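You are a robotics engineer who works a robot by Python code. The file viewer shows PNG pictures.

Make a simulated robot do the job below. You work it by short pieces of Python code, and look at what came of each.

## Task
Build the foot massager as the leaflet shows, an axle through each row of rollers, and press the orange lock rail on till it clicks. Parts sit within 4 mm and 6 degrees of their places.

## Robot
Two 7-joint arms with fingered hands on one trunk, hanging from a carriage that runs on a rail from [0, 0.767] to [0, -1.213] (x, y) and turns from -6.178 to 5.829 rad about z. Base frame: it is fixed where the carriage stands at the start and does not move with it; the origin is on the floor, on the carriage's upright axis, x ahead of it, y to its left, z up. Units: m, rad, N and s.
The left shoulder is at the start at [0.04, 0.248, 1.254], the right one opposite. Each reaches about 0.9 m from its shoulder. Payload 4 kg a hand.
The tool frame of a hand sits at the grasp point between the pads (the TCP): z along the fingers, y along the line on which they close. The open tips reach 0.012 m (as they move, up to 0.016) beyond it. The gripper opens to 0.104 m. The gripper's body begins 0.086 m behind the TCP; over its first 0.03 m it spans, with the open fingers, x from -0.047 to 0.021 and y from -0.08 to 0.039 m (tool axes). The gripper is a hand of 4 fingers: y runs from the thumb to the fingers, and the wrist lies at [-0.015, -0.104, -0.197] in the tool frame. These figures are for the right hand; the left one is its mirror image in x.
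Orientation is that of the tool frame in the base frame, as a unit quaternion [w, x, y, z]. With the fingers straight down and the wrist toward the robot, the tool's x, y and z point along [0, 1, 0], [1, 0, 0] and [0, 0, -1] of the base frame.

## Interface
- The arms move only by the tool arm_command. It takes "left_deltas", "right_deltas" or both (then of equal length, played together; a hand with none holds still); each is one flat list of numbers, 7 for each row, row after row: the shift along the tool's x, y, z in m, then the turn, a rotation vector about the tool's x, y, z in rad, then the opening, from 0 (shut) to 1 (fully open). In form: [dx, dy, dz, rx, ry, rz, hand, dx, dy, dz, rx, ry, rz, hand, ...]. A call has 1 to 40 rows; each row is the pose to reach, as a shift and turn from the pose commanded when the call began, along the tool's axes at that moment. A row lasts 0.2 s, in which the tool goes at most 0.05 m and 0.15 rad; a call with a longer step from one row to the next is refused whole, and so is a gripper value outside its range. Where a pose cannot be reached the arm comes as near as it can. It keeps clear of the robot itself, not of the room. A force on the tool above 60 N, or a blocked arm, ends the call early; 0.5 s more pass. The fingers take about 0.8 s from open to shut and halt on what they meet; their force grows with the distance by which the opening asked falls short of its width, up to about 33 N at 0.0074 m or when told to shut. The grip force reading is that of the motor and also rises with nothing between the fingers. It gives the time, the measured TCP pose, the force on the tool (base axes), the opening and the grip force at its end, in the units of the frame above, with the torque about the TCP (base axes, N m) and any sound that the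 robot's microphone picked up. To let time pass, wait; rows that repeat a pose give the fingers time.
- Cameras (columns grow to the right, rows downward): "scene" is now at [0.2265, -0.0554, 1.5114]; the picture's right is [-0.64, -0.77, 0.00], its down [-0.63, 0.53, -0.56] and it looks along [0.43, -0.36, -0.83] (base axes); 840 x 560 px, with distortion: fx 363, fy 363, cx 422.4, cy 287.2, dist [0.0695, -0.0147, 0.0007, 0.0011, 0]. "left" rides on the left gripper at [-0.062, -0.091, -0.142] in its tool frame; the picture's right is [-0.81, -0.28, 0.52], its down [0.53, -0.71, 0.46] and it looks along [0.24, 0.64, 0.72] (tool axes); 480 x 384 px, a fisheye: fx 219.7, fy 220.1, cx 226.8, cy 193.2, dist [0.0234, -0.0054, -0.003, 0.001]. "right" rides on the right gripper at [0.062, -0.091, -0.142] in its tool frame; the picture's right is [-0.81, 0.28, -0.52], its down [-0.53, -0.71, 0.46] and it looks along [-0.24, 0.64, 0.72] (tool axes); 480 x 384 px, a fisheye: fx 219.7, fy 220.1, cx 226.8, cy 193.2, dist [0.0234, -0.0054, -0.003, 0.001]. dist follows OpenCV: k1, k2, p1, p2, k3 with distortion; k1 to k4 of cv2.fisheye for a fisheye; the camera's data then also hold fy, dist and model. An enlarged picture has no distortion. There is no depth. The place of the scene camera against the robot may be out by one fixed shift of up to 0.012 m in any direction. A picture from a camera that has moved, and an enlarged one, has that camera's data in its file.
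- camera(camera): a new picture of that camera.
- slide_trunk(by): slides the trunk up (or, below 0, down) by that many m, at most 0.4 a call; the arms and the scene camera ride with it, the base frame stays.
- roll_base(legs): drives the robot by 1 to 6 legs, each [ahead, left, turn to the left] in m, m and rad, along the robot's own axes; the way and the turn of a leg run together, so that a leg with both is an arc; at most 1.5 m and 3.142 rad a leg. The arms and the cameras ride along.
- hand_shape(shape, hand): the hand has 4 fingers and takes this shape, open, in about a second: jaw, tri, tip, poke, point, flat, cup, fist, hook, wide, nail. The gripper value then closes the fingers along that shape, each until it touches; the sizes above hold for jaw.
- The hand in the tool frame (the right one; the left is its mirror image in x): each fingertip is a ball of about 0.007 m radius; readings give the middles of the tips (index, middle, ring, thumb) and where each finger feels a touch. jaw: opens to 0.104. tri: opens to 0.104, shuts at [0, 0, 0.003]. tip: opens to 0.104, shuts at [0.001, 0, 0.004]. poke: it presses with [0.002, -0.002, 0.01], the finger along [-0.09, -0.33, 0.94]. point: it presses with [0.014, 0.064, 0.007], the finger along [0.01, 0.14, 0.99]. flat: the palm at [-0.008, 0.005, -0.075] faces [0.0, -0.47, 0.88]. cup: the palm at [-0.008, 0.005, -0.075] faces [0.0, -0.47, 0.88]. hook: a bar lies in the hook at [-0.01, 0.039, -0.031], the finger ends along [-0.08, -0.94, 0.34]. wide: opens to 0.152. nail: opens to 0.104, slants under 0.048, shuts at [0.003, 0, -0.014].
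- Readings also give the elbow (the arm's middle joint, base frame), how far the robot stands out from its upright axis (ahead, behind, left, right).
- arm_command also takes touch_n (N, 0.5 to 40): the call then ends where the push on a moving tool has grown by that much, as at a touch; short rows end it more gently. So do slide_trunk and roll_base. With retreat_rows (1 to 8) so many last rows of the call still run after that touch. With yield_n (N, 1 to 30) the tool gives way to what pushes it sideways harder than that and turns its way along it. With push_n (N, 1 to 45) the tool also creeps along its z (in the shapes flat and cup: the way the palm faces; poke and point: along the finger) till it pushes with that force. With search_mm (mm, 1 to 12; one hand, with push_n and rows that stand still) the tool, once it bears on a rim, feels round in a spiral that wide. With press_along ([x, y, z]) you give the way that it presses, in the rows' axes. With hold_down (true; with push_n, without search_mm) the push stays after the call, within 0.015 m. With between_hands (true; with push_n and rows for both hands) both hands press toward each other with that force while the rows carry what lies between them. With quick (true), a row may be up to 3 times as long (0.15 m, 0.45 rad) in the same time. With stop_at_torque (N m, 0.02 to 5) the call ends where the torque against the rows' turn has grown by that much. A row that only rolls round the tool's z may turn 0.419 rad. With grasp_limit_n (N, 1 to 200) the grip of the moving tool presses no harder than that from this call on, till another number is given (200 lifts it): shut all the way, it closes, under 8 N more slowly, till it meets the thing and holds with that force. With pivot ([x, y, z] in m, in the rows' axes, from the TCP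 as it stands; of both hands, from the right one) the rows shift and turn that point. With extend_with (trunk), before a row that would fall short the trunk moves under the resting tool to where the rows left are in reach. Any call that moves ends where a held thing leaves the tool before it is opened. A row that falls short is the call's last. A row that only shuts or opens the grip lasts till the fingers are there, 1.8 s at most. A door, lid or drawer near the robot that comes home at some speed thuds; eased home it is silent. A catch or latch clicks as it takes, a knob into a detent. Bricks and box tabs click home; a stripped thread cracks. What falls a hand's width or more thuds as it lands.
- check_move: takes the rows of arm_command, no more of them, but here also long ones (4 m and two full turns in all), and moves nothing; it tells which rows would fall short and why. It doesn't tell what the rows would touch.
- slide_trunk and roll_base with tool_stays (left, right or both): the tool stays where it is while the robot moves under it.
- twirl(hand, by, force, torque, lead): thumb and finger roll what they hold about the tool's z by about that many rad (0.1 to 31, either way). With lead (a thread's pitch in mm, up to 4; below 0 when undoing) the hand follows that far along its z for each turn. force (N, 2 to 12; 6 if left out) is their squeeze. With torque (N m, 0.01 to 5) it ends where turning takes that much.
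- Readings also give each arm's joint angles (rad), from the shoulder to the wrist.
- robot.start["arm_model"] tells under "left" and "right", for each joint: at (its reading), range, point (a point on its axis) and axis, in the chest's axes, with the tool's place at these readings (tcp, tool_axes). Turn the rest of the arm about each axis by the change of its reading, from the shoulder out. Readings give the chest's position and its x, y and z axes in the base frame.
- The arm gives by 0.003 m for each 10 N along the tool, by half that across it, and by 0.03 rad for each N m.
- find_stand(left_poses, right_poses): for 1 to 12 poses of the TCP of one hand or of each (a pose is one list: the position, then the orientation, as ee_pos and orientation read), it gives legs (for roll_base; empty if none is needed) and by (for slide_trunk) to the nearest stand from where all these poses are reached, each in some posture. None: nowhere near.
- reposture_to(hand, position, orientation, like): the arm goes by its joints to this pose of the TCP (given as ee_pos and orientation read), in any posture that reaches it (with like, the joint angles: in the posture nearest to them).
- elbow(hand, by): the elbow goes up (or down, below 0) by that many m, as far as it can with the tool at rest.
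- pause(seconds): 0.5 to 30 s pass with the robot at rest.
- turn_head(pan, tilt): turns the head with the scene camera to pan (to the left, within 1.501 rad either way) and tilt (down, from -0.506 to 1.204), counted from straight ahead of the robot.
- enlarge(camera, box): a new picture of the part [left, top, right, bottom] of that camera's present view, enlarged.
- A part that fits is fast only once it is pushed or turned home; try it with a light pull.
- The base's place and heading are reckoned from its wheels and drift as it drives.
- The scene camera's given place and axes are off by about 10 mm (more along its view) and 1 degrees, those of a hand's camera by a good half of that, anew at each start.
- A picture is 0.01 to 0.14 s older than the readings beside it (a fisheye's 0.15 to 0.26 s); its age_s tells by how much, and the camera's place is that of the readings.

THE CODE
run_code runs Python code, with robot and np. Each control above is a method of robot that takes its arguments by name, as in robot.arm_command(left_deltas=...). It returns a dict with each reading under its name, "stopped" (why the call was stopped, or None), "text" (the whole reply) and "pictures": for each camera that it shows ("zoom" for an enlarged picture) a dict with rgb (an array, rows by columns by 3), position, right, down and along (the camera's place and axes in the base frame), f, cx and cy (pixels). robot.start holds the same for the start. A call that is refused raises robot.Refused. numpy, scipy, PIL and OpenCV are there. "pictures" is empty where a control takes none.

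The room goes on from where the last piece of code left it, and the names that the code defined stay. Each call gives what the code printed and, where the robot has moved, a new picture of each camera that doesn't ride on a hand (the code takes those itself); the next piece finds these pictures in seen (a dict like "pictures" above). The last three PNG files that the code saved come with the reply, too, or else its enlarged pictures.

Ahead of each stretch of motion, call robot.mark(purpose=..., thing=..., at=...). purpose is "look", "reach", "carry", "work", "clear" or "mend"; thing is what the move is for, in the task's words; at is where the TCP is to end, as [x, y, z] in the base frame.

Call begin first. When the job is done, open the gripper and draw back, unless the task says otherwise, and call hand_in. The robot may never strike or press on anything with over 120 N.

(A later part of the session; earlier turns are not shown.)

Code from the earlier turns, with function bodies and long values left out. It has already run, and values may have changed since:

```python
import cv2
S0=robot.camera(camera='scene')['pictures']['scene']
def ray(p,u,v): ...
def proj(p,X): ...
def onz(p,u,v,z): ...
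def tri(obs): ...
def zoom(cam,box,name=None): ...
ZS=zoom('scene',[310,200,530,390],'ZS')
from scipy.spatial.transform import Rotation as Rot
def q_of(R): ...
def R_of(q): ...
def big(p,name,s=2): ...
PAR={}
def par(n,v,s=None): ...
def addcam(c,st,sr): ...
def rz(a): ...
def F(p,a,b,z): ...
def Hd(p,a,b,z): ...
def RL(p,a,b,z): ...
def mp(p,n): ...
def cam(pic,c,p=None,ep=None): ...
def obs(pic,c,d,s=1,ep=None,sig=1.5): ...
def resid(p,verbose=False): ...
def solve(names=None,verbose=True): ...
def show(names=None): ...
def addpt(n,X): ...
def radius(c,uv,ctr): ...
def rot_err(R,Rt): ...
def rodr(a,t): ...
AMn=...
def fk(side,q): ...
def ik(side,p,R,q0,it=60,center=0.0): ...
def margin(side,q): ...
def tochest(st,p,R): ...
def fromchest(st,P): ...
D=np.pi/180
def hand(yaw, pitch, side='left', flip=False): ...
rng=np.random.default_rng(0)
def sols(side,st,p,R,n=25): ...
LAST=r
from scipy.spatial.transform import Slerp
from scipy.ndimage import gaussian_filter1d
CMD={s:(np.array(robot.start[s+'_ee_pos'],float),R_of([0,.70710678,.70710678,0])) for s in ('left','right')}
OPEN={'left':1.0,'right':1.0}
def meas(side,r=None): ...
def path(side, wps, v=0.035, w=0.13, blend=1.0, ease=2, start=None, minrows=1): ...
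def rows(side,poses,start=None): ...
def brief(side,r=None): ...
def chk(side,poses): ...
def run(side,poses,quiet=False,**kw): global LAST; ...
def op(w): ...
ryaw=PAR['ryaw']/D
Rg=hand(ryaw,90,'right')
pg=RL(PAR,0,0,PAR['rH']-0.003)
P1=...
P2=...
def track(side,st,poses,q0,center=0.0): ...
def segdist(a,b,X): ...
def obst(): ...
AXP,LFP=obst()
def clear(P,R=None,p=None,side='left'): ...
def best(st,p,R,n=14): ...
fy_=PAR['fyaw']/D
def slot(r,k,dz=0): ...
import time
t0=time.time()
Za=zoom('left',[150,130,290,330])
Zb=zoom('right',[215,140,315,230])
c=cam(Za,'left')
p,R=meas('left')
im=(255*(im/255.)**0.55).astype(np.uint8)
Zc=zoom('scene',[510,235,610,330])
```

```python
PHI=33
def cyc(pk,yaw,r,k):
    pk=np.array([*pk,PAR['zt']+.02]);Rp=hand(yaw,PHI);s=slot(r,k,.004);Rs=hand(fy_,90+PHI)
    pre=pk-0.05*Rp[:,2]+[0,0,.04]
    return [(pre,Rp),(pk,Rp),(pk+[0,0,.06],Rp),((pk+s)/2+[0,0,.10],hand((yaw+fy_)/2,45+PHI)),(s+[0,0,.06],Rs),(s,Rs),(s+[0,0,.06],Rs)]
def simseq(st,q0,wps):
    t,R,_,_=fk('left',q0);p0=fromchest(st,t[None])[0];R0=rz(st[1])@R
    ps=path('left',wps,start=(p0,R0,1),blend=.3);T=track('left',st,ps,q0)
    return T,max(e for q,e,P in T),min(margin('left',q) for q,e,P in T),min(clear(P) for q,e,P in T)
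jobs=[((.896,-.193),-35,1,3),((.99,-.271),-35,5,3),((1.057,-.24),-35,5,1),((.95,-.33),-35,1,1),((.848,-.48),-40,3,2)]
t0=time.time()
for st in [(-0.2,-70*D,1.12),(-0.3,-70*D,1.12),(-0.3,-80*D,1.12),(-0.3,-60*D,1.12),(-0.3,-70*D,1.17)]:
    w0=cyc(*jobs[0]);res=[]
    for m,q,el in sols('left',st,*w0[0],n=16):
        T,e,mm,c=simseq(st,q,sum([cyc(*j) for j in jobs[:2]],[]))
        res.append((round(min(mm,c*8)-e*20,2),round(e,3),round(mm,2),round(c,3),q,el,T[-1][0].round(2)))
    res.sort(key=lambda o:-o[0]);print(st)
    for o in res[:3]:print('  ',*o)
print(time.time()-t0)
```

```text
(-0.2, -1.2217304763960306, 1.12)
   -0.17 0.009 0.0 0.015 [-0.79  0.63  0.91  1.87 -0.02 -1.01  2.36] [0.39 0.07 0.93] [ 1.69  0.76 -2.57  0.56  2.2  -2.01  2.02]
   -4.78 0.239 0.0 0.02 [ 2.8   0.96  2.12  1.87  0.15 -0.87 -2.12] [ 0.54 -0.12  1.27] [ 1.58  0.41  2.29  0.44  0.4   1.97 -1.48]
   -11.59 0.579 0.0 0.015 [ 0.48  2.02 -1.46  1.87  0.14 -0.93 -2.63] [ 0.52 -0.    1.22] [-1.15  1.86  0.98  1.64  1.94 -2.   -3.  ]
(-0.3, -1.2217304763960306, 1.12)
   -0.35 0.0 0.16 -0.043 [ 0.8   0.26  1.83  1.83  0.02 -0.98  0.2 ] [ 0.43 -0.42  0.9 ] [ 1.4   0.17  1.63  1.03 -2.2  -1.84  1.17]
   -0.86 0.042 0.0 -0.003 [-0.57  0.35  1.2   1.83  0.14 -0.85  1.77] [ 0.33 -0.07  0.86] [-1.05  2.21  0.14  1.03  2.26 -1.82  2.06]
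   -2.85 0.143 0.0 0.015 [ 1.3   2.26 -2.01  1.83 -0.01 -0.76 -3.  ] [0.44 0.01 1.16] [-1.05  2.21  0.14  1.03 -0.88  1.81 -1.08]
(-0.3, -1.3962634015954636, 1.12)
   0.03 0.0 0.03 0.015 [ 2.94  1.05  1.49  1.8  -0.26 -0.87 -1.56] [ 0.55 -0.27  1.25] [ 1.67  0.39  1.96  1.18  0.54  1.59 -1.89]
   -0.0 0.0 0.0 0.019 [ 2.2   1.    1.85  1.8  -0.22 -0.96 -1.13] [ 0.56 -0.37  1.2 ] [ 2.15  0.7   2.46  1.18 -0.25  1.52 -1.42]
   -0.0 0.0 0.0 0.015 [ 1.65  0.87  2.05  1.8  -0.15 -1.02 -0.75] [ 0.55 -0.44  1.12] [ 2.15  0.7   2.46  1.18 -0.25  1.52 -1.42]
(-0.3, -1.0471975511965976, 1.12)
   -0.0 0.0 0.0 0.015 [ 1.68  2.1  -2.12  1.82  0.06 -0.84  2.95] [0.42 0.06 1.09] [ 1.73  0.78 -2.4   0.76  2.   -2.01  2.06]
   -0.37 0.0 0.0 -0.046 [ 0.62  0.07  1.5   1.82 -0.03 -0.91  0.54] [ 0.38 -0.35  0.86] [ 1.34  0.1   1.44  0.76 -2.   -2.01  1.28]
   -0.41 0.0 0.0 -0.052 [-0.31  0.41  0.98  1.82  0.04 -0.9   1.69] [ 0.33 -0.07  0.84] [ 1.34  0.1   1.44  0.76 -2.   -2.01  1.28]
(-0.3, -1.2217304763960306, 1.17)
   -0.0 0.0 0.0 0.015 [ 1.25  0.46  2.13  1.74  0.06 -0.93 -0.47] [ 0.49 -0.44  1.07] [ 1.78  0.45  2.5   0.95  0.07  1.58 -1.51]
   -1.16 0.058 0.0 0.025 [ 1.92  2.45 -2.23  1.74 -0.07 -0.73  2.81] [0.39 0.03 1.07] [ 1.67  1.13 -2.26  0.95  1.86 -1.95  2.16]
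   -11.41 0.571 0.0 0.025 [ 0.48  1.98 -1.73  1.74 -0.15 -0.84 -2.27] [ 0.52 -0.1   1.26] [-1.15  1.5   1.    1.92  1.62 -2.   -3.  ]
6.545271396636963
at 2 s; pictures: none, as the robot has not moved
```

```python
def cyc(pk,yaw,r,k,side='right'):
    pk=np.array([*pk,PAR['zt']+.02]);Rp=hand(yaw,PHI,side);s=slot(r,k,.004);Rs=hand(fy_,90+PHI,side)
    pre=pk-0.05*Rp[:,2]+[0,0,.04]
    return [(pre,Rp),(pk,Rp),(pk+[0,0,.06],Rp),((pk+s)/2+[0,0,.10],hand((yaw+fy_)/2,45+PHI,side)),(s+[0,0,.06],Rs),(s,Rs),(s+[0,0,.06],Rs)]
def simseq(st,q0,wps,side='right'):
    t,R,_,_=fk(side,q0);p0=fromchest(st,t[None])[0];R0=rz(st[1])@R
    ps=path(side,wps,start=(p0,R0,1),blend=.3);T=track(side,st,ps,q0)
    return T,max(e for q,e,P in T),min(margin(side,q) for q,e,P in T),min(clear(P) for q,e,P in T)
jobs=[((.896,-.193),-20,1,3),((.99,-.271),-10,5,3),((1.04,-.24),10,5,1),((.95,-.33),-10,1,1),((.848,-.48),-30,3,2)]
t0=time.time()
for st in [(-0.1,80*D,1.12),(-0.2,80*D,1.12),(-0.15,70*D,1.12),(-0.15,90*D,1.12),(-0.15,80*D,1.06)]:
    w0=cyc(*jobs[0]);res=[]
    for m,q,el in sols('right',st,*w0[0],n=14):
        T,e,mm,c=simseq(st,q,sum([cyc(*j) for j in jobs],[]))
        res.append((round(min(mm,c*8)-e*20,2),round(e,3),round(mm,2),round(c,3),q,el,T[-1][0].round(2)))
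    res.sort(key=lambda o:-o[0]);print(st)
    for o in res[:3]:print('  ',*o)
print(time.time()-t0)
```

```text
(-0.1, 1.3962634015954636, 1.12)
   -0.01 0.0 0.0 0.016 [ 1.6   0.47  2.08  1.59 -0.09  0.38 -0.1 ] [0.47 0.14 1.11] [ 2.63  1.03  1.61  1.38 -0.25  1.2  -1.73]
   -0.01 0.0 0.0 0.016 [ 1.79  0.57  2.16  1.59 -0.65  0.45  0.31] [0.49 0.12 1.16] [ 2.63  1.03  1.61  1.38 -0.25  1.2  -1.73]
   -0.01 0.0 0.0 0.016 [ 2.44  0.93  2.26  1.59 -1.56  0.95  0.69] [ 0.54 -0.03  1.24] [ 2.63  1.03  1.61  1.38 -0.25  1.2  -1.73]
(-0.2, 1.3962634015954636, 1.12)
   0.12 0.0 0.4 0.016 [ 1.3   0.22  1.85  1.47  0.67  0.71 -0.54] [0.4  0.07 1.03] [ 1.76  0.75  1.86  1.45  0.5   1.33 -2.07]
   -0.0 0.0 0.0 0.016 [-0.9   2.3  -0.63  1.47 -1.36  1.06  0.6 ] [ 0.53 -0.08  1.23] [ 0.01  2.14 -1.4   1.45 -0.73  1.43 -1.26]
   -0.0 0.0 0.0 0.017 [ 2.43  1.    2.57  1.47 -1.58  1.25  0.62] [ 0.55 -0.13  1.22] [ 2.88  0.97  1.8   1.45 -0.54  1.35 -1.38]
(-0.15, 1.2217304763960306, 1.12)
   0.07 0.0 0.08 0.016 [ 0.74  0.1   1.24  1.46 -1.63 -1.17  2.29] [ 0.38 -0.01  0.89] [ 1.19  0.5   1.66  1.43 -2.06 -1.65  0.75]
   -0.0 0.0 0.0 0.016 [ 1.93  0.45  2.43  1.46 -0.91  0.79  0.44] [0.49 0.01 1.2 ] [ 2.64  0.91  2.07  1.43 -0.52  1.35 -1.41]
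   -0.01 0.0 0.0 0.016 [-1.02  1.57  0.52  1.46 -2.38  1.82  0.36] [ 0.56 -0.28  1.1 ] [-0.03  2.1  -1.15  1.43 -0.9   1.53 -1.2 ]
(-0.15, 1.5707963267948966, 1.12)
   -0.0 0.0 0.0 0.016 [ 0.6   0.36  1.64  1.57  1.65  1.06 -1.  ] [0.39 0.05 0.88] [ 0.82  0.95  2.01  1.37  1.18  1.62 -2.5 ]
   -0.0 0.0 0.0 0.016 [ 0.44  0.35  1.56  1.57  1.79  1.2  -0.98] [0.39 0.01 0.85] [ 0.71  0.92  2.01  1.37  1.26  1.68 -2.53]
   -0.0 0.0 0.0 0.016 [ 0.32  0.36  1.5   1.57 -1.26 -1.29  2.19] [ 0.39 -0.01  0.84] [ 0.71  0.92  2.01  1.37 -1.88 -1.68  0.62]
(-0.15, 1.3962634015954636, 1.06)
   0.11 0.0 0.11 0.016 [-0.18  2.13 -0.92  1.62 -1.77  1.35  0.55] [ 0.54 -0.16  1.21] [ 0.23  2.26 -1.56  1.46 -0.85  1.53 -1.34]
   0.09 0.0 0.09 0.016 [ 0.31  1.99 -1.12  1.62 -2.01  1.58  0.48] [ 0.55 -0.23  1.17] [ 0.55  2.26 -1.59  1.46 -1.07  1.68 -1.23]
   -0.0 0.0 0.0 0.016 [ 1.19  1.92 -1.66  1.62 -2.35  1.83  0.3 ] [ 0.55 -0.29  1.09] [ 0.87  2.27 -1.62  1.46 -1.28  1.86 -1.16]
37.23312544822693
at 2 s; pictures: none, as the robot has not moved
```

```python
def nsol(st,p,R,n=12):
    out=[]
    pc,Rc=tochest(st,p,R);rg=AMn['right']['rg']
    for k in range(n):
        q,e,P=ik('right',pc,Rc,rng.uniform(rg[:,0],rg[:,1]),it=40)
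        if e<1e-3:
            Pw=fromchest(st,P);out.append((round(min(margin('right',q),8*min(segdist(Pw[1],Pw[3],AXP)-.065,segdist(Pw[3],Pw[5],AXP)-.055)),2),q.round(2),Pw[3].round(2)))
    out.sort(key=lambda o:-o[0]);return out
for st in [(-0.2,80*D,1.12),(-0.45,80*D,1.12),(-0.65,80*D,1.12),(-0.5,40*D,1.12),(-0.3,0,1.12),(-0.55,0,1.12)]:
    print(st[0],st[1]/D)
    for name,p,R in [('top0',pg,hand(9,90,'right')),('top180',[.6,-.54,.787],hand(189,90,'right')),('end',[.48,-.555,.787],hand(5,15,'right',True)),('end.56',[.56,-.545,.787],hand(0,15,'right',True))]:
        s=nsol(st,p,R);print('  ',name,*(s[0] if s else ''))
for st,p,R in [((-0.09,81*D,.9),[1.125,-.09,.81],hand(-30,20,'right',True)),((-0.22,81*D,1.05),[1.095,-.24,.83],hand(-30,25,'right',True)),((-0.22,81*D,1.05),[.85,-.1,.83],hand(-40,25,'right',True))]:
    s=nsol(st,p,R);print(st,*s[:2],sep='\n  ')
```

```text
-0.2 80.0
   top0 0.24 [2.73 1.03 1.3  1.97 2.43 0.08 1.89] [ 0.55 -0.21  1.25]
   top180 0.03 [-1.13  0.24  1.67  1.19  1.68 -1.88 -1.97] [ 0.31 -0.5   0.99]
   end 0.02 [-0.41 -0.19  2.55  1.46  1.78 -1.95 -2.92] [ 0.18 -0.34  0.83]
   end.56 0.0 [-0.31 -0.03  2.56  1.51  1.6  -1.85 -2.85] [ 0.24 -0.33  0.82]
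-0.45 80.0
   top0 0.31 [ 2.32  0.55  2.05  2.2   2.47 -0.22  2.35] [ 0.48 -0.29  1.29]
   top180 0.33 [ 0.05  2.23 -1.91  1.9   0.91  1.03  0.23] [ 0.52 -0.52  1.3 ]
   end
   end.56 0.02 [ 0.45 -0.19  2.55  2.23  1.3  -1.84 -2.85] [ 0.23 -0.33  0.82]
-0.65 80.0
   top0 0.14 [ 1.59  1.82 -1.96  1.98 -1.82  1.87 -0.14] [ 0.56 -0.76  1.11]
   top180 0.3 [ 0.79  2.26 -1.68  2.05 -0.23  0.41  1.46] [ 0.49 -0.83  1.25]
   end 0.01 [ 0.92  1.52 -2.55  2.5  -1.   -1.99  0.99] [ 0.57 -0.7   1.08]
   end.56 0.08 [-1.07 -0.22  0.52  2.43 -1.04 -0.22  0.03] [ 0.15 -0.91  0.94]
-0.5 40.0
   top0 0.24 [ 1.87  0.96 -2.33  1.76 -1.67  1.66 -0.27] [ 0.51 -0.73  1.16]
   top180 0.69 [ 0.6   1.57 -0.96  1.83 -1.06  0.81  2.05] [ 0.42 -0.89  1.11]
   end 0.07 [ 0.66  1.59 -1.93  2.44 -1.22 -1.2   0.81] [ 0.4  -0.91  1.1 ]
   end.56 0.18 [-0.77  0.19  0.29  2.33  0.49 -0.24 -1.57] [ 0.08 -0.85  0.87]
-0.3 0.0
   top0 0.31 [ 1.5   0.46 -1.84  1.31 -2.04  1.7  -0.83] [ 0.34 -0.66  1.09]
   top180 0.68 [ 1.27  0.7  -1.42  1.07  2.05 -1.32 -1.5 ] [ 0.3  -0.73  1.04]
   end 0.43 [ 0.67  1.42 -1.46  2.08  1.2   0.39 -1.57] [ 0.09 -0.86  1.06]
   end.56 0.6 [ 1.17  1.23 -1.89  1.92  1.6   0.41 -1.79] [ 0.16 -0.84  1.06]
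-0.55 0.0
   top0 0.03 [ 1.49 -0.37 -2.15  0.48 -1.61  1.67 -0.87] [ 0.33 -0.66  1.08]
   top180 0.61 [ 1.15  0.21 -1.17  0.97  1.64 -1.27 -1.14] [ 0.34 -0.84  1.  ]
   end 0.43 [ 1.3   0.67 -2.13  2.08 -0.75 -0.87  0.62] [ 0.3  -0.98  1.03]
   end.56 0.65 [ 1.    0.64 -1.69  1.87 -0.61 -0.66  0.35] [ 0.27 -0.97  0.97]
(-0.09, 1.413716694115407, 0.9)
  (np.float64(0.79), array([ 1.26,  1.12,  1.45,  0.58, -0.35, -0.55, -2.21]), array([ 0.57, -0.03,  0.87]))
  (np.float64(0.58), array([2.37, 1.19, 1.98, 0.58, 1.91, 0.25, 0.2 ]), array([ 0.57, -0.06,  0.96]))
(-0.22, 1.413716694115407, 1.05)
  (np.float64(0.62), array([ 0.63,  1.72, -1.62,  0.72, -0.61, -0.13,  1.79]), array([ 0.57, -0.28,  1.06]))
  (np.float64(0.39), array([ 2.53,  1.34,  2.16,  0.72, -0.82, -0.28,  2.62]), array([ 0.58, -0.23,  1.08]))
(-0.22, 1.413716694115407, 1.05)
  (np.float64(0.52), array([ 0.41,  0.12,  1.18,  1.9 , -0.45, -0.91, -1.25]), array([ 0.34, -0.09,  0.76]))
  (np.float64(0.48), array([ 1.56,  2.03, -1.9 ,  1.9 ,  0.15, -1.23,  0.5 ]), array([ 0.53, -0.38,  1.04]))
at 2 s; pictures: none, as the robot has not moved
```

```python
def best2(side,st,p,R,n=30):
    pc,Rc=tochest(st,p,R);rg=AMn[side]['rg'];out=[]
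    for k in range(n):
        q,e,P=ik(side,pc,Rc,rng.uniform(rg[:,0],rg[:,1]),it=40)
        if e<1e-3:
            Pw=fromchest(st,P);c=clear(Pw);m=margin(side,q)
            if c>0.01: out.append((round(float(m),2),round(float(c),3),q.round(2),Pw[3].round(2)))
    out.sort(key=lambda o:-o[0]);return out
for st in [(-0.3,-80*D,1.12),(-0.3,-95*D,1.12),(-0.22,-100*D,1.12),(-0.38,-80*D,1.12)]:
    print(st[0],round(st[1]/D))
    for name,p,R in [('c3',[1.057,-.24,.778],hand(-35,33)),('p11',slot(1,1),hand(fy_,123)),('p13',slot(1,3),hand(fy_,123)),('p51',slot(5,1),hand(fy_,123)),('p53',slot(5,3),hand(fy_,123)),('end',[.6,-.545,.787],hand(0,22))]:
        s=best2('left',st,p,R,24);print('  ',name,*(s[0] if s else ''))
```

```text
-0.3 -80
   c3 0.84 0.011 [-0.07  1.55 -1.35  0.7   0.06 -0.28 -2.16] [ 0.57 -0.24  1.08]
   p11 0.53 0.098 [ 0.26  2.04 -1.38  1.63 -1.16  1.4  -1.07] [ 0.55 -0.22  1.24]
   p13 0.64 0.089 [ 1.34  0.64  1.93  1.24  0.82  1.36 -2.23] [ 0.51 -0.49  1.05]
   p51 0.55 0.098 [ 1.54  0.15  1.98  1.51  0.76  1.44 -1.96] [ 0.38 -0.59  1.1 ]
   p53 0.3 0.071 [ 1.73  0.54  2.27  1.09  0.28  1.47 -1.67] [ 0.48 -0.53  1.14]
   end
-0.3 -95
   c3 0.43 0.011 [-0.38  1.3  -2.14  0.45 -0.42 -0.27 -0.55] [ 0.55 -0.33  1.02]
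   p11 0.65 0.098 [ 1.89  1.    1.92  1.6   0.33  0.91 -2.11] [ 0.52 -0.53  1.16]
   p13 0.66 0.098 [-0.19  1.91 -1.67  1.21 -0.49  1.18 -1.63] [ 0.56 -0.4   1.2 ]
   p51 0.59 0.098 [ 1.39  0.44  1.93  1.6  -2.25 -1.42  0.98] [ 0.38 -0.65  1.06]
   p53 0.5 0.071 [-0.23  1.91 -1.05  1.2  -0.78  1.51 -1.19] [ 0.55 -0.42  1.2 ]
   end
-0.22 -100
   c3 0.63 0.011 [-0.52  1.36 -1.77  0.52 -0.26 -0.2  -0.91] [ 0.55 -0.3   1.04]
   p11 0.58 0.098 [ 2.38  1.06  1.75  1.57 -0.09  0.98 -1.74] [ 0.51 -0.45  1.21]
   p13 0.67 0.098 [ 0.03  1.9  -1.75  1.16 -0.56  1.29 -1.53] [ 0.55 -0.35  1.2 ]
   p51 0.54 0.098 [-0.2   2.02 -1.08  1.47 -0.69  1.42 -1.02] [ 0.53 -0.39  1.23]
   p53 0.41 0.071 [ 1.45  0.8   2.04  1.03 -2.45 -1.6   1.28] [ 0.45 -0.55  1.08]
   end
-0.38 -80
   c3 0.64 0.011 [-0.51  1.45 -1.09  0.52 -0.57 -0.21 -1.4 ] [ 0.56 -0.3   1.05]
   p11 0.6 0.098 [ 1.37  0.61  1.97  1.63 -2.26 -1.08  0.67] [ 0.5  -0.58  1.06]
   p13 0.63 0.098 [-0.11  1.94 -1.33  1.24 -0.91  1.3  -1.44] [ 0.56 -0.34  1.21]
   p51 0.59 0.098 [ 1.45  0.19  1.92  1.65  0.85  1.35 -2.17] [ 0.39 -0.67  1.07]
   p53 0.46 0.071 [ 1.65  0.51  2.1   1.27  0.46  1.35 -1.89] [ 0.48 -0.61  1.13]
   end
at 2 s; pictures: none, as the robot has not moved
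```

```python
def clear(P,R=None,p=None,side='left'):
    sh,el,wr=P[1],P[3],P[5];X=np.r_[AXP,LFP]
    c=min(segdist(sh,el,X)-.065,segdist(el,wr,X)-.055)
    for t in np.linspace(0,1,6):
        x=el+(wr-el)*t
        if x[0]>.39 and x[1]<-.10: c=min(c,x[2]-.055-(.807 if (.5<x[0] and x[1]>-.5) else .772))
    return c
for st in [(-0.3,-90*D,1.12),(-0.3,-90*D,1.05),(-0.2,-90*D,1.12)]:
    print(st[0],round(st[1]/D),st[2])
    for name,p,R in [('top0',pg,hand(9,90)),('top180',[.72,-.55,.787],hand(180,90)),('end',[.6,-.545,.787],hand(0,22)),('end-12',[.6,-.54,.787],hand(-12,22)),('end63',[.63,-.545,.787],hand(-5,22))]:
        s=best2('left',st,p,R,40);print('  ',name)
        for o in s[:3]:print('      ',*o)
c0=cam(ZS,'scene0');cS=cam(S0,'scene0')
for n,uv in dict(T=(433,186),L=(449,197),K=(465,211)).items(): print(n,onz(cS,*uv,PAR['zt']).round(3))
```

```text
-0.3 -90 1.12
   top0
       0.52 0.157 [-0.09  1.92 -0.64  1.69 -1.19  1.49  0.03] [ 0.56 -0.37  1.21]
       0.41 0.157 [ 1.85  0.18  2.16  1.69  0.57  1.08 -1.13] [ 0.33 -0.65  1.19]
       0.39 0.157 [ 1.41 -0.01  1.8   1.69 -2.04 -1.41  1.7 ] [ 0.27 -0.66  1.06]
   top180
       0.54 0.121 [2.01 0.71 2.02 1.6  1.74 1.26 0.77] [ 0.48 -0.55  1.2 ]
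       0.49 0.121 [ 0.91  2.07 -1.68  1.6  -0.36  0.49  1.84] [ 0.55 -0.24  1.2 ]
       0.47 0.121 [ 1.13  2.09 -1.78  1.6  -0.62  0.54  2.02] [ 0.54 -0.22  1.17]
   end
       0.26 0.02 [-0.04 -0.12  0.55  1.9  -1.39 -1.74  2.71] [ 0.22 -0.35  0.8 ]
       0.26 0.02 [-0.03 -0.14  0.56  1.9   1.74  1.72 -0.44] [ 0.22 -0.36  0.8 ]
       0.15 0.02 [ 0.06 -0.25  0.67  1.9  -1.5  -1.59  2.69] [ 0.19 -0.38  0.8 ]
   end-12
       0.19 0.02 [-0.32  0.1   0.36  2.04  2.05  1.82 -0.38] [ 0.29 -0.27  0.81]
       0.18 0.02 [-0.15 -0.22  0.57  2.04 -1.35 -1.5   2.65] [ 0.19 -0.32  0.8 ]
       0.09 0.02 [-0.09 -0.31  0.64  2.04 -1.41 -1.4   2.63] [ 0.17 -0.34  0.8 ]
   end63
       0.22 0.02 [ 0.   -0.18  0.67  1.91 -1.39 -1.53  2.65] [ 0.21 -0.36  0.8 ]
       0.21 0.02 [ 0.01 -0.19  0.68  1.91  1.74  1.52 -0.49] [ 0.21 -0.37  0.8 ]
       0.08 0.02 [ 0.14 -0.32  0.83  1.91 -1.54 -1.35  2.63] [ 0.17 -0.4   0.81]
-0.3 -90 1.05
   top0
       0.5 0.157 [ 1.99  0.13  2.06  1.76  0.48  1.16 -1.15] [ 0.32 -0.64  1.17]
       0.48 0.157 [ 1.88  0.07  1.98  1.76  0.62  1.22 -1.26] [ 0.3  -0.65  1.14]
       0.47 0.155 [ 0.    2.08 -0.68  1.76 -1.07  1.54 -0.02] [ 0.54 -0.36  1.19]
   top180
       0.69 0.121 [2.16 0.62 1.87 1.66 1.64 1.31 0.85] [ 0.46 -0.55  1.18]
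       0.37 0.097 [ 1.33  2.2  -1.67  1.66 -0.96  0.76  2.3 ] [ 0.53 -0.18  1.09]
       0.35 0.066 [ 1.56  2.22 -1.74  1.66  1.99 -0.87 -0.75] [ 0.53 -0.17  1.05]
   end
       0.21 0.02 [ 0.01 -0.08  0.53  2.05  1.72  1.8  -0.63] [ 0.24 -0.37  0.73]
       0.14 0.02 [-0.85  2.12 -0.    2.05 -1.76  1.86  1.26] [ 0.53 -0.49  1.14]
       0.12 0.02 [ 0.15 -0.28  0.68  2.05  1.56  1.58 -0.65] [ 0.18 -0.41  0.74]
   end-12
       0.31 0.02 [-0.17 -0.09  0.5   2.2  -1.28 -1.67  2.48] [ 0.23 -0.31  0.73]
       0.3 0.02 [-0.19 -0.05  0.48  2.2   1.89  1.71 -0.66] [ 0.25 -0.31  0.73]
       0.26 0.02 [-0.21 -0.01  0.46  2.2   1.92  1.75 -0.64] [ 0.26 -0.3   0.73]
   end63
       0.16 0.02 [ 0.12 -0.24  0.73  2.06 -1.48 -1.48  2.44] [ 0.19 -0.4   0.74]
       0.11 0.02 [ 1.75 -0.3   2.36  2.06  2.57 -0.54 -2.39] [ 0.17 -0.66  1.09]
       0.09 0.02 [ 1.87 -0.17  2.48  2.06 -0.86  0.65  0.96] [ 0.21 -0.66  1.12]
-0.2 -90 1.12
   top0
       0.45 0.157 [ 1.53  0.05  1.9   1.38  0.93  1.48 -1.14] [ 0.29 -0.56  1.1 ]
       0.41 0.157 [ 1.4   0.01  1.75  1.38 -2.05 -1.58  1.93] [ 0.28 -0.56  1.06]
       0.34 0.157 [ 1.81  0.2   2.23  1.38  0.51  1.28 -0.92] [ 0.34 -0.55  1.18]
   top180
       0.68 0.121 [ 1.46  1.89 -1.87  1.46  2.12 -0.63 -0.75] [ 0.57 -0.17  1.12]
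       0.68 0.121 [ 0.48  1.89 -1.25  1.46 -0.33  0.45  1.97] [ 0.57 -0.21  1.19]
       0.57 0.121 [ 1.64  1.91 -1.98  1.46 -1.12  0.68  2.43] [ 0.56 -0.16  1.1 ]
   end
       0.28 0.02 [ 0.27 -0.12  0.56  1.59  1.61  1.73 -0.38] [ 0.23 -0.35  0.81]
       0.24 0.02 [ 0.27 -0.12  0.57  1.59 -1.53 -1.73  2.76] [ 0.23 -0.35  0.81]
       0.24 0.02 [ 0.29 -0.15  0.61  1.59 -1.57 -1.69  2.76] [ 0.22 -0.36  0.82]
   end-12
       0.34 0.02 [ 0.06 -0.04  0.43  1.77  1.8   1.67 -0.45] [ 0.25 -0.29  0.8 ]
       0.29 0.02 [ 0.09 -0.11  0.48  1.77  1.74  1.6  -0.46] [ 0.23 -0.3   0.8 ]
       0.23 0.02 [ 0.01  0.07  0.34  1.77  1.9   1.78 -0.42] [ 0.28 -0.27  0.8 ]
   end63
       0.31 0.013 [ 0.24 -0.09  0.6   1.61  1.66  1.61 -0.42] [ 0.24 -0.34  0.81]
       0.3 0.013 [ 0.25 -0.1   0.61  1.61  1.65  1.6  -0.42] [ 0.23 -0.34  0.81]
       0.24 0.012 [ 0.16  0.06  0.45  1.61  1.83  1.76 -0.4 ] [ 0.28 -0.32  0.81]
T [ 0.871 -0.641  0.757]
L [ 0.803 -0.646  0.757]
K [ 0.73  -0.642  0.757]
at 2 s; pictures: none, as the robot has not moved
```

```python
jobs=[((.896,-.193),-50,1,3),((.99,-.271),-40,5,3),((1.057,-.24),-35,5,1),((.95,-.33),-45,1,1),((.848,-.48),-60,3,2)]
t0=time.time()
for st in [(-0.27,-90*D,1.12),(-0.27,-85*D,1.14)]:
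    w0=cyc(*jobs[0],side='left');res=[]
    for m,c,q,el in best2('left',st,*w0[0],n=22):
        if el[2]<1.0: continue
        T,e,mm,c=simseq(st,q,sum([cyc(*j,side='left') for j in jobs],[]),'left')
        res.append((round(min(mm,c*8)-e*20,2),round(e,3),round(mm,2),round(c,3),q,el,T[-1][0].round(2),np.array([x[0] for x in T]).min(0).round(1),np.array([x[0] for x in T]).max(0).round(1)))
    res.sort(key=lambda o:-o[0]);print(st)
    for o in res[:4]:print('  ',*o)
print(time.time()-t0)
```

```text
(-0.27, -1.5707963267948966, 1.12)
   -0.0 0.0 0.0 0.015 [ 2.95  1.26  1.09  1.61 -0.58 -1.09 -1.14] [ 0.57 -0.31  1.2 ] [ 1.86  0.62  1.92  1.51  0.39  1.27 -2.  ] [ 1.8  0.4  1.1  0.7 -0.7 -1.1 -2.2] [ 3.   1.6  2.4  2.   0.7  1.5 -1.2]
   -0.94 0.043 0.0 -0.01 [-1.14  1.84 -1.37  1.61 -0.42 -1.21 -0.9 ] [ 0.57 -0.37  1.14] [ 1.27  2.06 -1.71  1.51 -1.49  2.01 -0.95] [-1.2  1.7 -2.3  0.7 -2.9 -1.2 -1.4] [ 2.5  2.6 -1.2  2.  -0.4  2.   1.1]
   -0.94 0.043 0.0 -0.01 [-1.14  1.84 -1.37  1.61 -0.42 -1.21 -0.9 ] [ 0.57 -0.37  1.14] [ 1.27  2.06 -1.71  1.51 -1.49  2.01 -0.95] [-1.2  1.7 -2.3  0.7 -2.9 -1.2 -1.4] [ 2.5  2.6 -1.2  2.  -0.4  2.   1.1]
   -2.57 0.128 0.0 0.015 [-0.58  1.84 -1.79  1.61 -0.51 -1.15 -1.03] [ 0.57 -0.34  1.17] [-0.5   2.27 -1.13  1.51 -0.47  1.3  -1.41] [-1.2  1.5 -1.7  0.7 -1.2 -1.1 -3. ] [ 0.1  2.6 -0.6  2.   1.3  1.6 -0.6]
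(-0.27, -1.4835298641951802, 1.14)
   -1.19 0.06 0.0 0.014 [2.97 1.21 1.26 1.63 2.56 1.03 1.84] [ 0.56 -0.27  1.23] [ 2.79  0.99  2.21  1.48  2.39 -1.43  1.96] [ 0.7  0.3  1.3  0.6  1.8 -1.5  1.1] [3.  1.4 2.6 2.  2.9 1.  3. ]
   -1.43 0.071 0.0 0.023 [-0.11  1.94 -1.92  1.63  2.55  1.01  1.82] [ 0.56 -0.26  1.23] [-0.55  2.24 -0.92  1.48  2.57 -1.34  1.85] [-1.2  1.4 -2.6  0.5  2.4 -1.5  0.8] [ 0.9  2.6 -0.5  2.   2.9  1.   2.2]
   -1.43 0.072 0.0 0.022 [-1.07  1.92 -1.3   1.63  2.72  1.16  2.12] [ 0.57 -0.34  1.17] [-0.55  2.24 -0.92  1.48  2.57 -1.34  1.85] [-1.2  1.4 -2.6  0.5  1.9 -1.5  0.8] [ 0.9  2.6 -0.5  2.   2.9  1.1  2.7]
   -3.3 0.165 0.0 0.015 [-0.81  1.9  -1.47  1.63 -0.47 -1.13 -1.11] [ 0.57 -0.32  1.19] [-0.64  2.28 -0.93  1.48 -0.48  1.31 -1.35] [-1.2  1.5 -1.4  0.7 -1.  -1.1 -3. ] [-0.2  2.6 -0.4  2.1  1.3  1.5 -0.7]
6.4979939460754395
at 2 s; pictures: none, as the robot has not moved
```

```python
robot.mark(purpose='look',thing='room for the carriage to turn',at=LAST['left_ee_pos'])
LAST=robot.turn_head(pan=-1.5,tilt=0.75)
print(LAST['text'][-300:])
```

```text
w: [0.0191, -0.5129, 1.4425]
trunk travel left (down, up): [-0.456, 0.307]
robot x, y, heading: [-0.0007, -0.0009, -0.002]
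stands out: [0.525, 0.094, 0.311, 0.588]
chest position: [-0.0002, 0.0017, 1.254]
chest axes: [[1.0, 0.0, 0.0], [0.0, 1.0, 0.0], [0.0, 0.0, 1.0]]
head pan, tilt: [-1.496, 0.752]
at 3 s; pictures: scene
```

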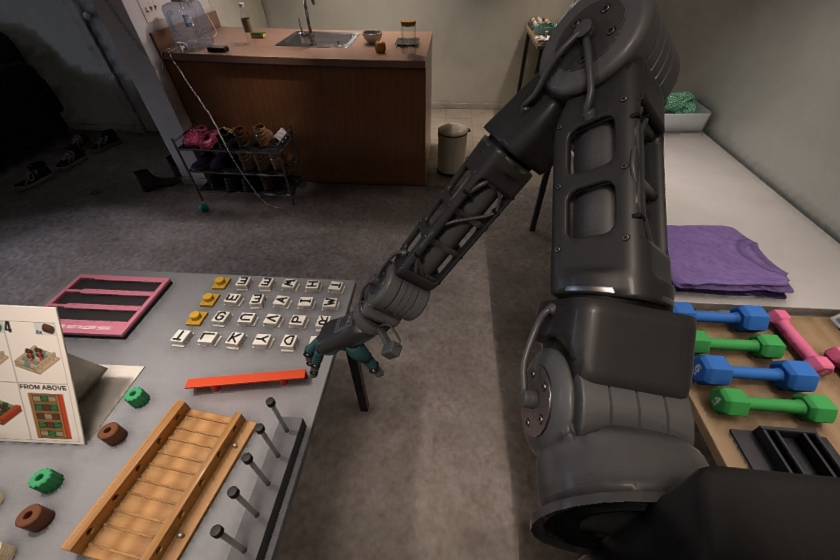

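```python
S1=seen['scene'];print({k:v for k,v in S1.items() if k!='rgb'})
c1=cam(S1,'scene0')
for z in (.6,.75,.9):
    print(z,[onz(c1,u,v,z).round(2).tolist() for u,v in [(698,440),(672,303),(838,312),(706,133),(675,316),(768,318),(712,400),(833,408)]])
print('floor',onz(c1,531,228,0).round(2),onz(c1,440,108,0).round(2),onz(c1,515,108,0).round(2))
Zq=zoom('scene',[640,200,840,500],'a')
```

```text
{'position': array([ 0.1676, -0.1023,  1.5323]), 'right': array([-0.9972, -0.0742,  0.    ]), 'down': array([-0.0507,  0.6813, -0.7303]), 'along': array([ 0.0542, -0.7283, -0.6832]), 'f': 363.0, 'cx': 422.4, 'cy': 287.2, 'fy': 363.0, 'dist': array([ 0.0695, -0.0147,  0.0007,  0.0011,  0.    ]), 'model': 'radial', 'age_s': 0.033}
0.6 [[-0.5, -0.56, 0.6], [-0.63, -1.04, 0.6], [-1.13, -1.04, 0.6], [-1.4, -2.53, 0.6], [-0.62, -0.98, 0.6], [-0.9, -1.0, 0.6], [-0.59, -0.67, 0.6], [-0.88, -0.68, 0.6]]
0.75 [[-0.39, -0.48, 0.75], [-0.51, -0.89, 0.75], [-0.93, -0.89, 0.75], [-1.15, -2.14, 0.75], [-0.49, -0.84, 0.75], [-0.73, -0.85, 0.75], [-0.47, -0.58, 0.75], [-0.71, -0.59, 0.75]]
0.9 [[-0.29, -0.41, 0.9], [-0.38, -0.74, 0.9], [-0.72, -0.74, 0.9], [-0.9, -1.76, 0.9], [-0.37, -0.7, 0.9], [-0.56, -0.71, 0.9], [-0.35, -0.49, 0.9], [-0.55, -0.49, 0.9]]
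floor [-0.46 -2.34  0.  ] [ 0.28 -4.77  0.  ] [-0.61 -4.8   0.  ]
at 3 s; pictures: a.png
```

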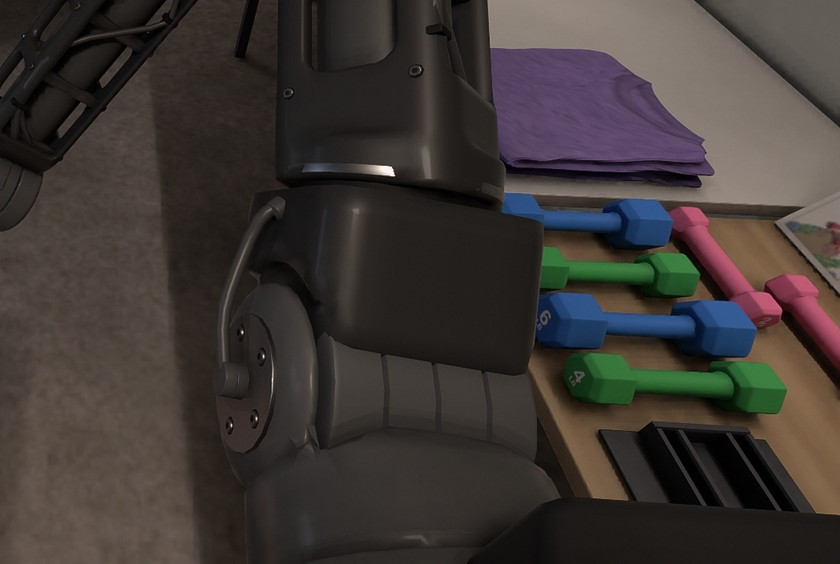

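```python
robot.mark(purpose='reach',thing='cream roller (stand for the left arm)',at=[0.86,-0.15,0.88])
LAST=robot.roll_base(legs=[[0,-0.27,0],[0,0,-88*D]])
print(LAST['text'])
```

```text
clock: 9.1
left_ee_pos: [-0.0307, -0.7301, 1.0404]
left_orientation: [-0.001, 1.0, 0.015, 0.0]
left_wrist_force: [0.6, -0.4, 0.8]
left_torque: [0.0, -0.05, -0.01]
left_width: 0.1039
left_finger_force: 0.0
left_shape: tip
left_fingertips: [[0.0001, 0.0582, 0.0018], [0.0094, -0.0033, -0.0464], [0.0246, -0.007, -0.0549], [0.0004, -0.0597, 0.0018]]
left_joint angles: [0.541, -0.122, -0.775, 1.995, -0.176, -1.998, 0.696]
left_elbow: [0.195, -0.491, 0.9935]
right_ee_pos: [-0.4406, -0.6256, 0.9693]
right_orientation: [0.0, 1.0, 0.015, 0.0]
right_wrist_force: [-0.1, 1.0, -1.0]
right_torque: [0.01, -0.01, 0.03]
right_width: 0.1018
right_finger_force: 0.1
right_shape: tri
right_fingertips: [[0.0092, 0.058, 0.0033], [-0.0092, 0.0591, 0.0042], [-0.0248, -0.0079, -0.0545], [-0.0003, -0.0599, 0.002]]
right_joint angles: [0.192, 2.265, -0.923, 2.393, 0.311, -0.218, 1.665]
right_elbow: [-0.5129, -0.3083, 1.4441]
trunk travel left (down, up): [-0.456, 0.307]
robot x, y, heading: [-0.0032, -0.2716, -1.543]
stands out: [0.525, 0.094, 0.311, 0.588]
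chest position: [-0.0008, -0.2723, 1.2541]
chest axes: [[0.0291, -0.9996, 0.0], [0.9996, 0.0291, 0.0001], [-0.0001, 0.0, 1.0]]
head pan, tilt: [-1.497, 0.752]
at 9 s; pictures: scene
```

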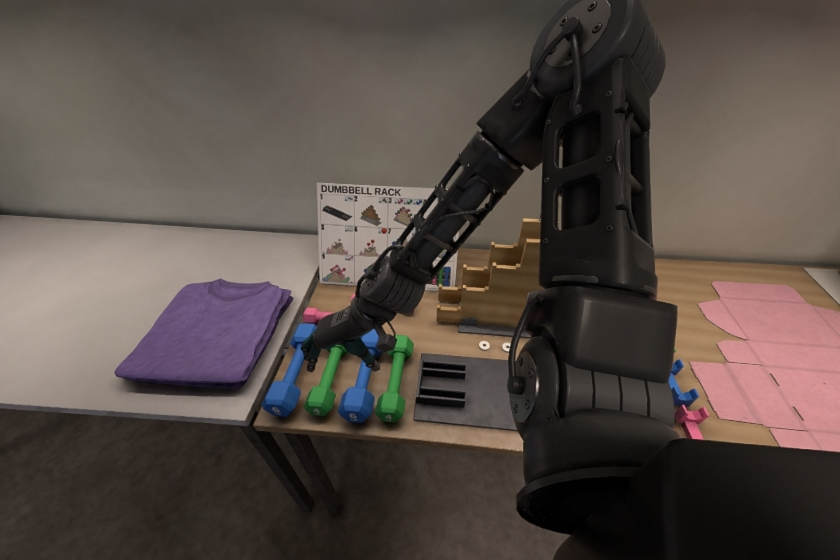

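```python
def sync(sides=('left','right')):
    for s in sides: CMD[s]=meas(s)
def stand(r=None):
    r=r or LAST;c=r['chest position'];a=r['chest axes'][0];return (c[1],float(np.arctan2(a[1],a[0])),c[2])
sync();st=stand();print(st)
def sim(side,poses,q0=None,st=None):
    T=track(side,st or stand(),poses,LAST[side+'_joint angles'] if q0 is None else q0)
    Q=np.array([t[0] for t in T])
    return dict(e=round(max(t[1] for t in T),4),m=round(float(min(margin(side,t[0]) for t in T)),2),c=round(float(min(clear(t[2]) for t in T)),3),q=T[-1][0].round(2),el=T[-1][2][3].round(2),dq=round(float(np.abs(np.diff(Q,axis=0)).max()),2) if len(Q)>1 else 0,T=T)
def ps_(s): return {k:v for k,v in s.items() if k!='T'}
tgt=(np.array([.84,-.13,.90+.134]),hand(-50,33))
for v1,y1,v2,y2 in [([.35,-.78,1.08],230,[.72,-.48,1.08],280),([.3,-.7,1.04],230,[.65,-.4,1.04],280),([.35,-.7,1.04],210,[.7,-.45,1.04],250),([.35,-.7,1.04],260,[.7,-.45,1.04],300)]:
    P=path('left',[(v1,hand(y1,80)),(v2,hand(y2,55)),tgt]);s=sim('left',P);print(len(P),ps_(s))
Pr=path('right',[([-.2,-.76,1.02],None)]);print(ps_(sim('right',Pr)))
```

```text
(-0.2723, -1.541692901879518, 1.2541)
37 {'e': np.float64(0.0001), 'm': 0.0, 'c': 0.022, 'q': array([ 0.22,  0.62,  2.29,  1.74,  0.35, -1.42,  0.2 ]), 'el': array([ 0.46, -0.33,  1.  ]), 'dq': 0.11}
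34 {'e': np.float64(0.1296), 'm': 0.0, 'c': 0.185, 'q': array([ 1.94,  1.23,  1.66,  1.74, -0.46, -1.36, -0.78]), 'el': array([ 0.57, -0.37,  1.28]), 'dq': 0.63}
35 {'e': np.float64(0.0012), 'm': 0.0, 'c': 0.017, 'q': array([ 0.12,  0.55,  2.26,  1.74,  0.43, -1.38,  0.3 ]), 'el': array([ 0.44, -0.31,  0.99]), 'dq': 0.13}
35 {'e': np.float64(0.0165), 'm': 0.0, 'c': 0.017, 'q': array([ 0.1 ,  0.53,  2.25,  1.74,  0.45, -1.37,  0.32]), 'el': array([ 0.43, -0.31,  0.99]), 'dq': 0.19}
{'e': np.float64(0.0), 'm': 0.03, 'c': 0.735, 'q': array([-0.59,  2.54,  0.34,  2.28,  0.97, -0.63,  1.8 ]), 'el': array([-0.42, -0.5 ,  1.46]), 'dq': 0.18}
at 9 s; pictures: none, as the robot has not moved
```

```python
def swivel(Pw):
    sh,el,wr=Pw[1],Pw[3],Pw[5];u=(wr-sh)/np.linalg.norm(wr-sh);up=np.array([0,0,1.])-u*u[2];up/=np.linalg.norm(up);rt=np.cross(u,up)
    return np.degrees(np.arctan2((el-sh)@rt,(el-sh)@up))
def selfmotion(side,st,p,R,q0,psi):
    pc,Rc=tochest(st,p,R);q,e,P=ik(side,pc,Rc,q0);rg=AMn[side]['rg']
    for k in range(200):
        t,Rt,P,A=fk(side,q);J=np.r_[np.cross(A,t-P).T,A.T];n=np.linalg.svd(J)[2][-1]
        s0=swivel(fromchest(st,P));d=(psi-s0+180)%360-180
        if abs(d)<.5:break
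        g=((swivel(fromchest(st,fk(side,q+1e-3*n)[2]))-s0+180)%360-180)/1e-3
        q2=q+n*np.clip(d/g,-.1,.1)
        if (q2<rg[:,0]).any() or (q2>rg[:,1]).any():break
        q,e,P=ik(side,pc,Rc,q2,it=5)
    P=fromchest(st,fk(side,q)[2]);return q,e,P
stA=(st[0],st[1],1.12)
for fam,qp,qs in [('+',[2.3,1,1.7,1.5,-.5,-1.1,-1],[1.86,.62,1.92,1.5,.39,1.27,-2]),('-',[-.6,1.84,-1.7,1.5,-.5,-1.1,-1],[-.3,2,-1.3,1.5,-.5,1.3,-1.4])]:
  for psi in ((30,55,80) if fam=='+' else (0,25,50)):
    print(fam,psi)
    for name,p,R,q0 in [('c5',[.896,-.193,.778],hand(-45,33),qp),('c3',[1.057,-.24,.778],hand(-35,33),qp),('p11',slot(1,1),hand(fy_,123),qs),('p53',slot(5,3),hand(fy_,123),qs)]:
        q,e,P=selfmotion('left',stA,p,R,q0,psi);print('   ',name,q.round(2),round(e,3),round(swivel(P)),round(margin('left',q),2),round(min(segdist(P[1],P[3],AXP)-.065,segdist(P[3],P[5],AXP)-.055),3))
```

```text
+ 30
    c5 [ 2.9   1.35  1.35  1.49 -0.39 -0.93 -1.33] 0.0 30 0.07 0.129
    c3 [ 2.96  1.62  1.5   0.67 -0.1  -0.26 -1.58] 0.0 16 0.0 0.105
    p11 [ 2.31  0.92  1.96  1.63 -0.22  0.96 -1.64] 0.0 30 0.6 0.173
    p53 [ 1.91  0.8   2.37  1.11  0.    1.44 -1.53] 0.0 30 0.19 0.18
+ 55
    c5 [ 1.68  1.27  2.22  1.49 -0.24 -1.02 -1.  ] 0.0 55 0.34 0.116
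    c3 [ 2.96  1.62  1.5   0.67 -0.1  -0.26 -1.58] 0.0 16 0.0 0.105
    p11 [ 1.86  0.78  2.02  1.63  0.31  0.97 -2.01] 0.0 55 0.55 0.147
    p53 [ 1.67  0.65  2.17  1.11  0.4   1.48 -1.74] 0.0 55 0.4 0.163
+ 80
    c5 [ 1.12  1.05  2.43  1.49 -0.07 -1.06 -0.68] 0.0 80 0.14 0.067
    c3 [ 2.96  1.62  1.5   0.67 -0.1  -0.26 -1.58] 0.0 16 0.0 0.105
    p11 [ 1.47  0.64  1.99  1.63  0.77  1.13 -2.31] 0.0 80 0.58 0.103
    p53 [ 1.42  0.53  1.94  1.11  0.79  1.6  -1.93] 0.0 80 0.4 0.136
- 0
    c5 [ 0.77  2.   -2.4   1.49 -0.52 -0.78 -1.73] 0.0 0 0.17 0.132
    c3 [-1.11  1.48 -0.52  0.67 -0.05 -0.26 -1.83] 0.0 4 0.04 0.106
    p11 [-0.15  2.11 -1.4   1.63 -0.78  1.13 -1.27] 0.0 0 0.46 0.183
    p53 [-0.95  2.12 -0.55  1.11 -0.48  1.5  -1.27] 0.0 0 0.21 0.186
- 25
    c5 [-0.01  1.81 -1.96  1.49 -0.41 -0.91 -1.39] 0.0 25 0.6 0.13
    c3 [ 0.58  1.49 -2.56  0.67 -0.13 -0.27 -1.38] 0.0 25 0.01 0.101
    p11 [-0.73  2.2  -1.2   1.63 -0.32  0.97 -1.57] 0.0 25 0.37 0.176
    p53 [-1.11  2.25 -0.67  1.11 -0.2   1.45 -1.42] 0.0 18 0.04 0.184
- 50
    c5 [-1.11  1.82 -1.15  1.49 -0.3  -0.99 -1.12] 0.0 46 0.05 0.124
    c3 [ 0.58  1.49 -2.56  0.67 -0.13 -0.27 -1.38] 0.0 25 0.01 0.101
    p11 [-1.15  2.32 -1.13  1.63  0.15  0.95 -1.9 ] 0.0 47 0.0 0.158
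    p53 [-1.11  2.25 -0.67  1.11 -0.2   1.45 -1.42] 0.0 18 0.04 0.184
at 9 s; pictures: none, as the robot has not moved
```

```python
tgt=(np.array([.80,-.15,.90+.134]),hand(-45,45),op(.07))
res=[];t0=time.time()
for k in range(120):
    v1=[rng.uniform(.25,.4),rng.uniform(-.85,-.68),rng.uniform(1.03,1.15)];v2=[rng.uniform(.6,.75),rng.uniform(-.6,-.35),rng.uniform(1.03,1.15)]
    a=(rng.uniform(200,260),rng.uniform(60,110),rng.uniform(260,310),rng.uniform(50,90))
    wp=[(v1,hand(a[0],a[1])),(v2,hand(a[2],a[3])),tgt];P=path('left',wp,blend=2.5);s=sim('left',P)
    psi=swivel(s['T'][-1][2]);res.append((s['e']*500+abs(psi-60)/30+s['dq']*3-min(s['m'],.15)*10,psi,wp,ps_(s),len(P),np.round(v1,2),np.round(v2,2),np.round(a)))
res.sort(key=lambda o:o[0])
for o in res[:4]:print(round(o[0],2),round(o[1]),o[3:])
Pl=path('left',res[0][2],blend=2.5);print(chk('left',Pl),time.time()-t0)
Pr=path('right',[([-.2,-.72,1.0],None)]);print(ps_(sim('right',Pr)))
```

```text
1.92 105 ({'e': np.float64(0.0002), 'm': 0.0, 'c': 0.154, 'q': array([ 1.05,  0.86,  2.04,  1.97, -0.3 , -1.41, -0.35]), 'el': array([ 0.52, -0.46,  1.15]), 'dq': 0.11}, 38, array([ 0.37, -0.74,  1.11]), array([ 0.73, -0.41,  1.13]), array([229.,  98., 264.,  70.]))
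2.31 117 ({'e': np.float64(0.0002), 'm': 0.0, 'c': 0.08, 'q': array([ 0.81,  0.77,  2.11,  1.97, -0.19, -1.46, -0.17]), 'el': array([ 0.5 , -0.44,  1.09]), 'dq': 0.1}, 41, array([ 0.39, -0.84,  1.12]), array([ 0.72, -0.4 ,  1.1 ]), array([229., 107., 263.,  84.]))
2.36 117 ({'e': np.float64(0.0002), 'm': 0.0, 'c': 0.109, 'q': array([ 0.81,  0.77,  2.11,  1.97, -0.19, -1.46, -0.17]), 'el': array([ 0.5 , -0.44,  1.1 ]), 'dq': 0.12}, 38, array([ 0.28, -0.79,  1.1 ]), array([ 0.68, -0.43,  1.13]), array([217.,  72., 293.,  82.]))
2.37 117 ({'e': np.float64(0.0002), 'm': 0.0, 'c': 0.106, 'q': array([ 0.81,  0.77,  2.11,  1.97, -0.19, -1.46, -0.17]), 'el': array([ 0.5 , -0.44,  1.09]), 'dq': 0.12}, 37, array([ 0.31, -0.77,  1.03]), array([ 0.63, -0.46,  1.13]), array([251., 101., 273.,  76.]))
left hand would fall short: row 28, 29, 30, 31, 32, 33, 34, 35, 36, 37, 38 (row 28: joint 2 at its end (1 is at the shoulder); short by 0.017 m and 0.035 rad; another posture of the arm reaches the last pose; with extend_with the robot looks for a place from which the rows are in reach)
left fingertips at the last pose, as now bent (base frame): [[0.842, -0.111, 1.031], [0.769, -0.126, 1.059], [0.755, -0.116, 1.054], [0.758, -0.195, 1.031]] 17.439496755599976
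{'e': np.float64(0.0001), 'm': 0.02, 'c': 0.723, 'q': array([-0.66,  2.38,  0.39,  2.4 ,  0.83, -0.8 ,  1.83]), 'el': array([-0.46, -0.5 ,  1.43]), 'dq': 0.22}
at 9 s; pictures: scene
```

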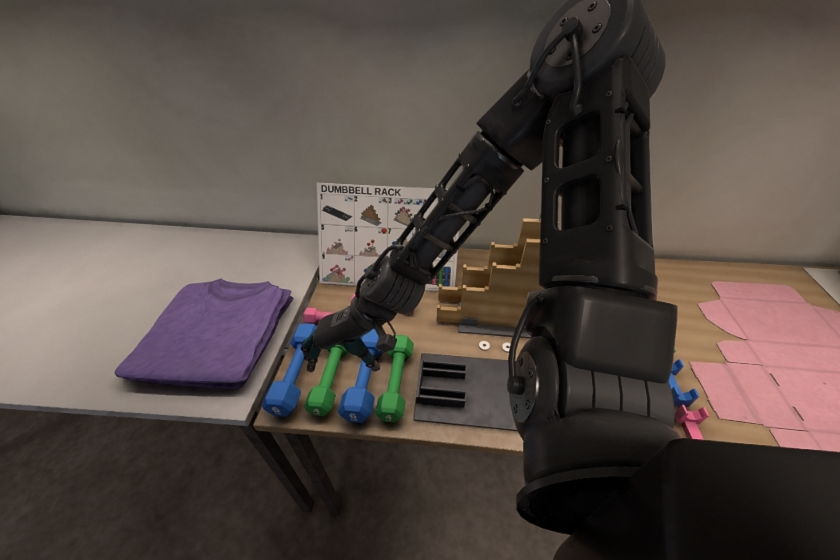

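```python
q,e,P=selfmotion('left',stand(),tgt[0],tgt[1],res[0][3]['q'],62);print(q.round(2),e,swivel(P),P[3].round(2))
robot.mark(purpose='reach',thing='cream roller',at=[0.80,-0.15,0.90])
try:
    LAST=robot.reposture_to(hand='left',position=list(map(float,tgt[0])),orientation=q_of(tgt[1]),like=list(map(float,q)))
    CMD['left']=(tgt[0],tgt[1]);brief('left')
    LA=robot.camera(camera='left')['pictures']['left'];big(LA,'a')
except robot.Refused as ex: print(ex)
print(chk('right',Pr))
```

```text
[ 2.14  1.02  1.52  1.97 -0.59 -1.15 -0.9 ] 6.589066335276506e-07 62.23514394796788 [ 0.54 -0.42  1.33]
it found no way there; nothing moved
every row is in reach
right fingertips at the last pose, as now bent (base frame): [[-0.189, -0.778, 0.998], [-0.207, -0.78, 0.996], [-0.225, -0.714, 1.055], [-0.202, -0.661, 0.998]]
at 9 s; pictures: scene
```

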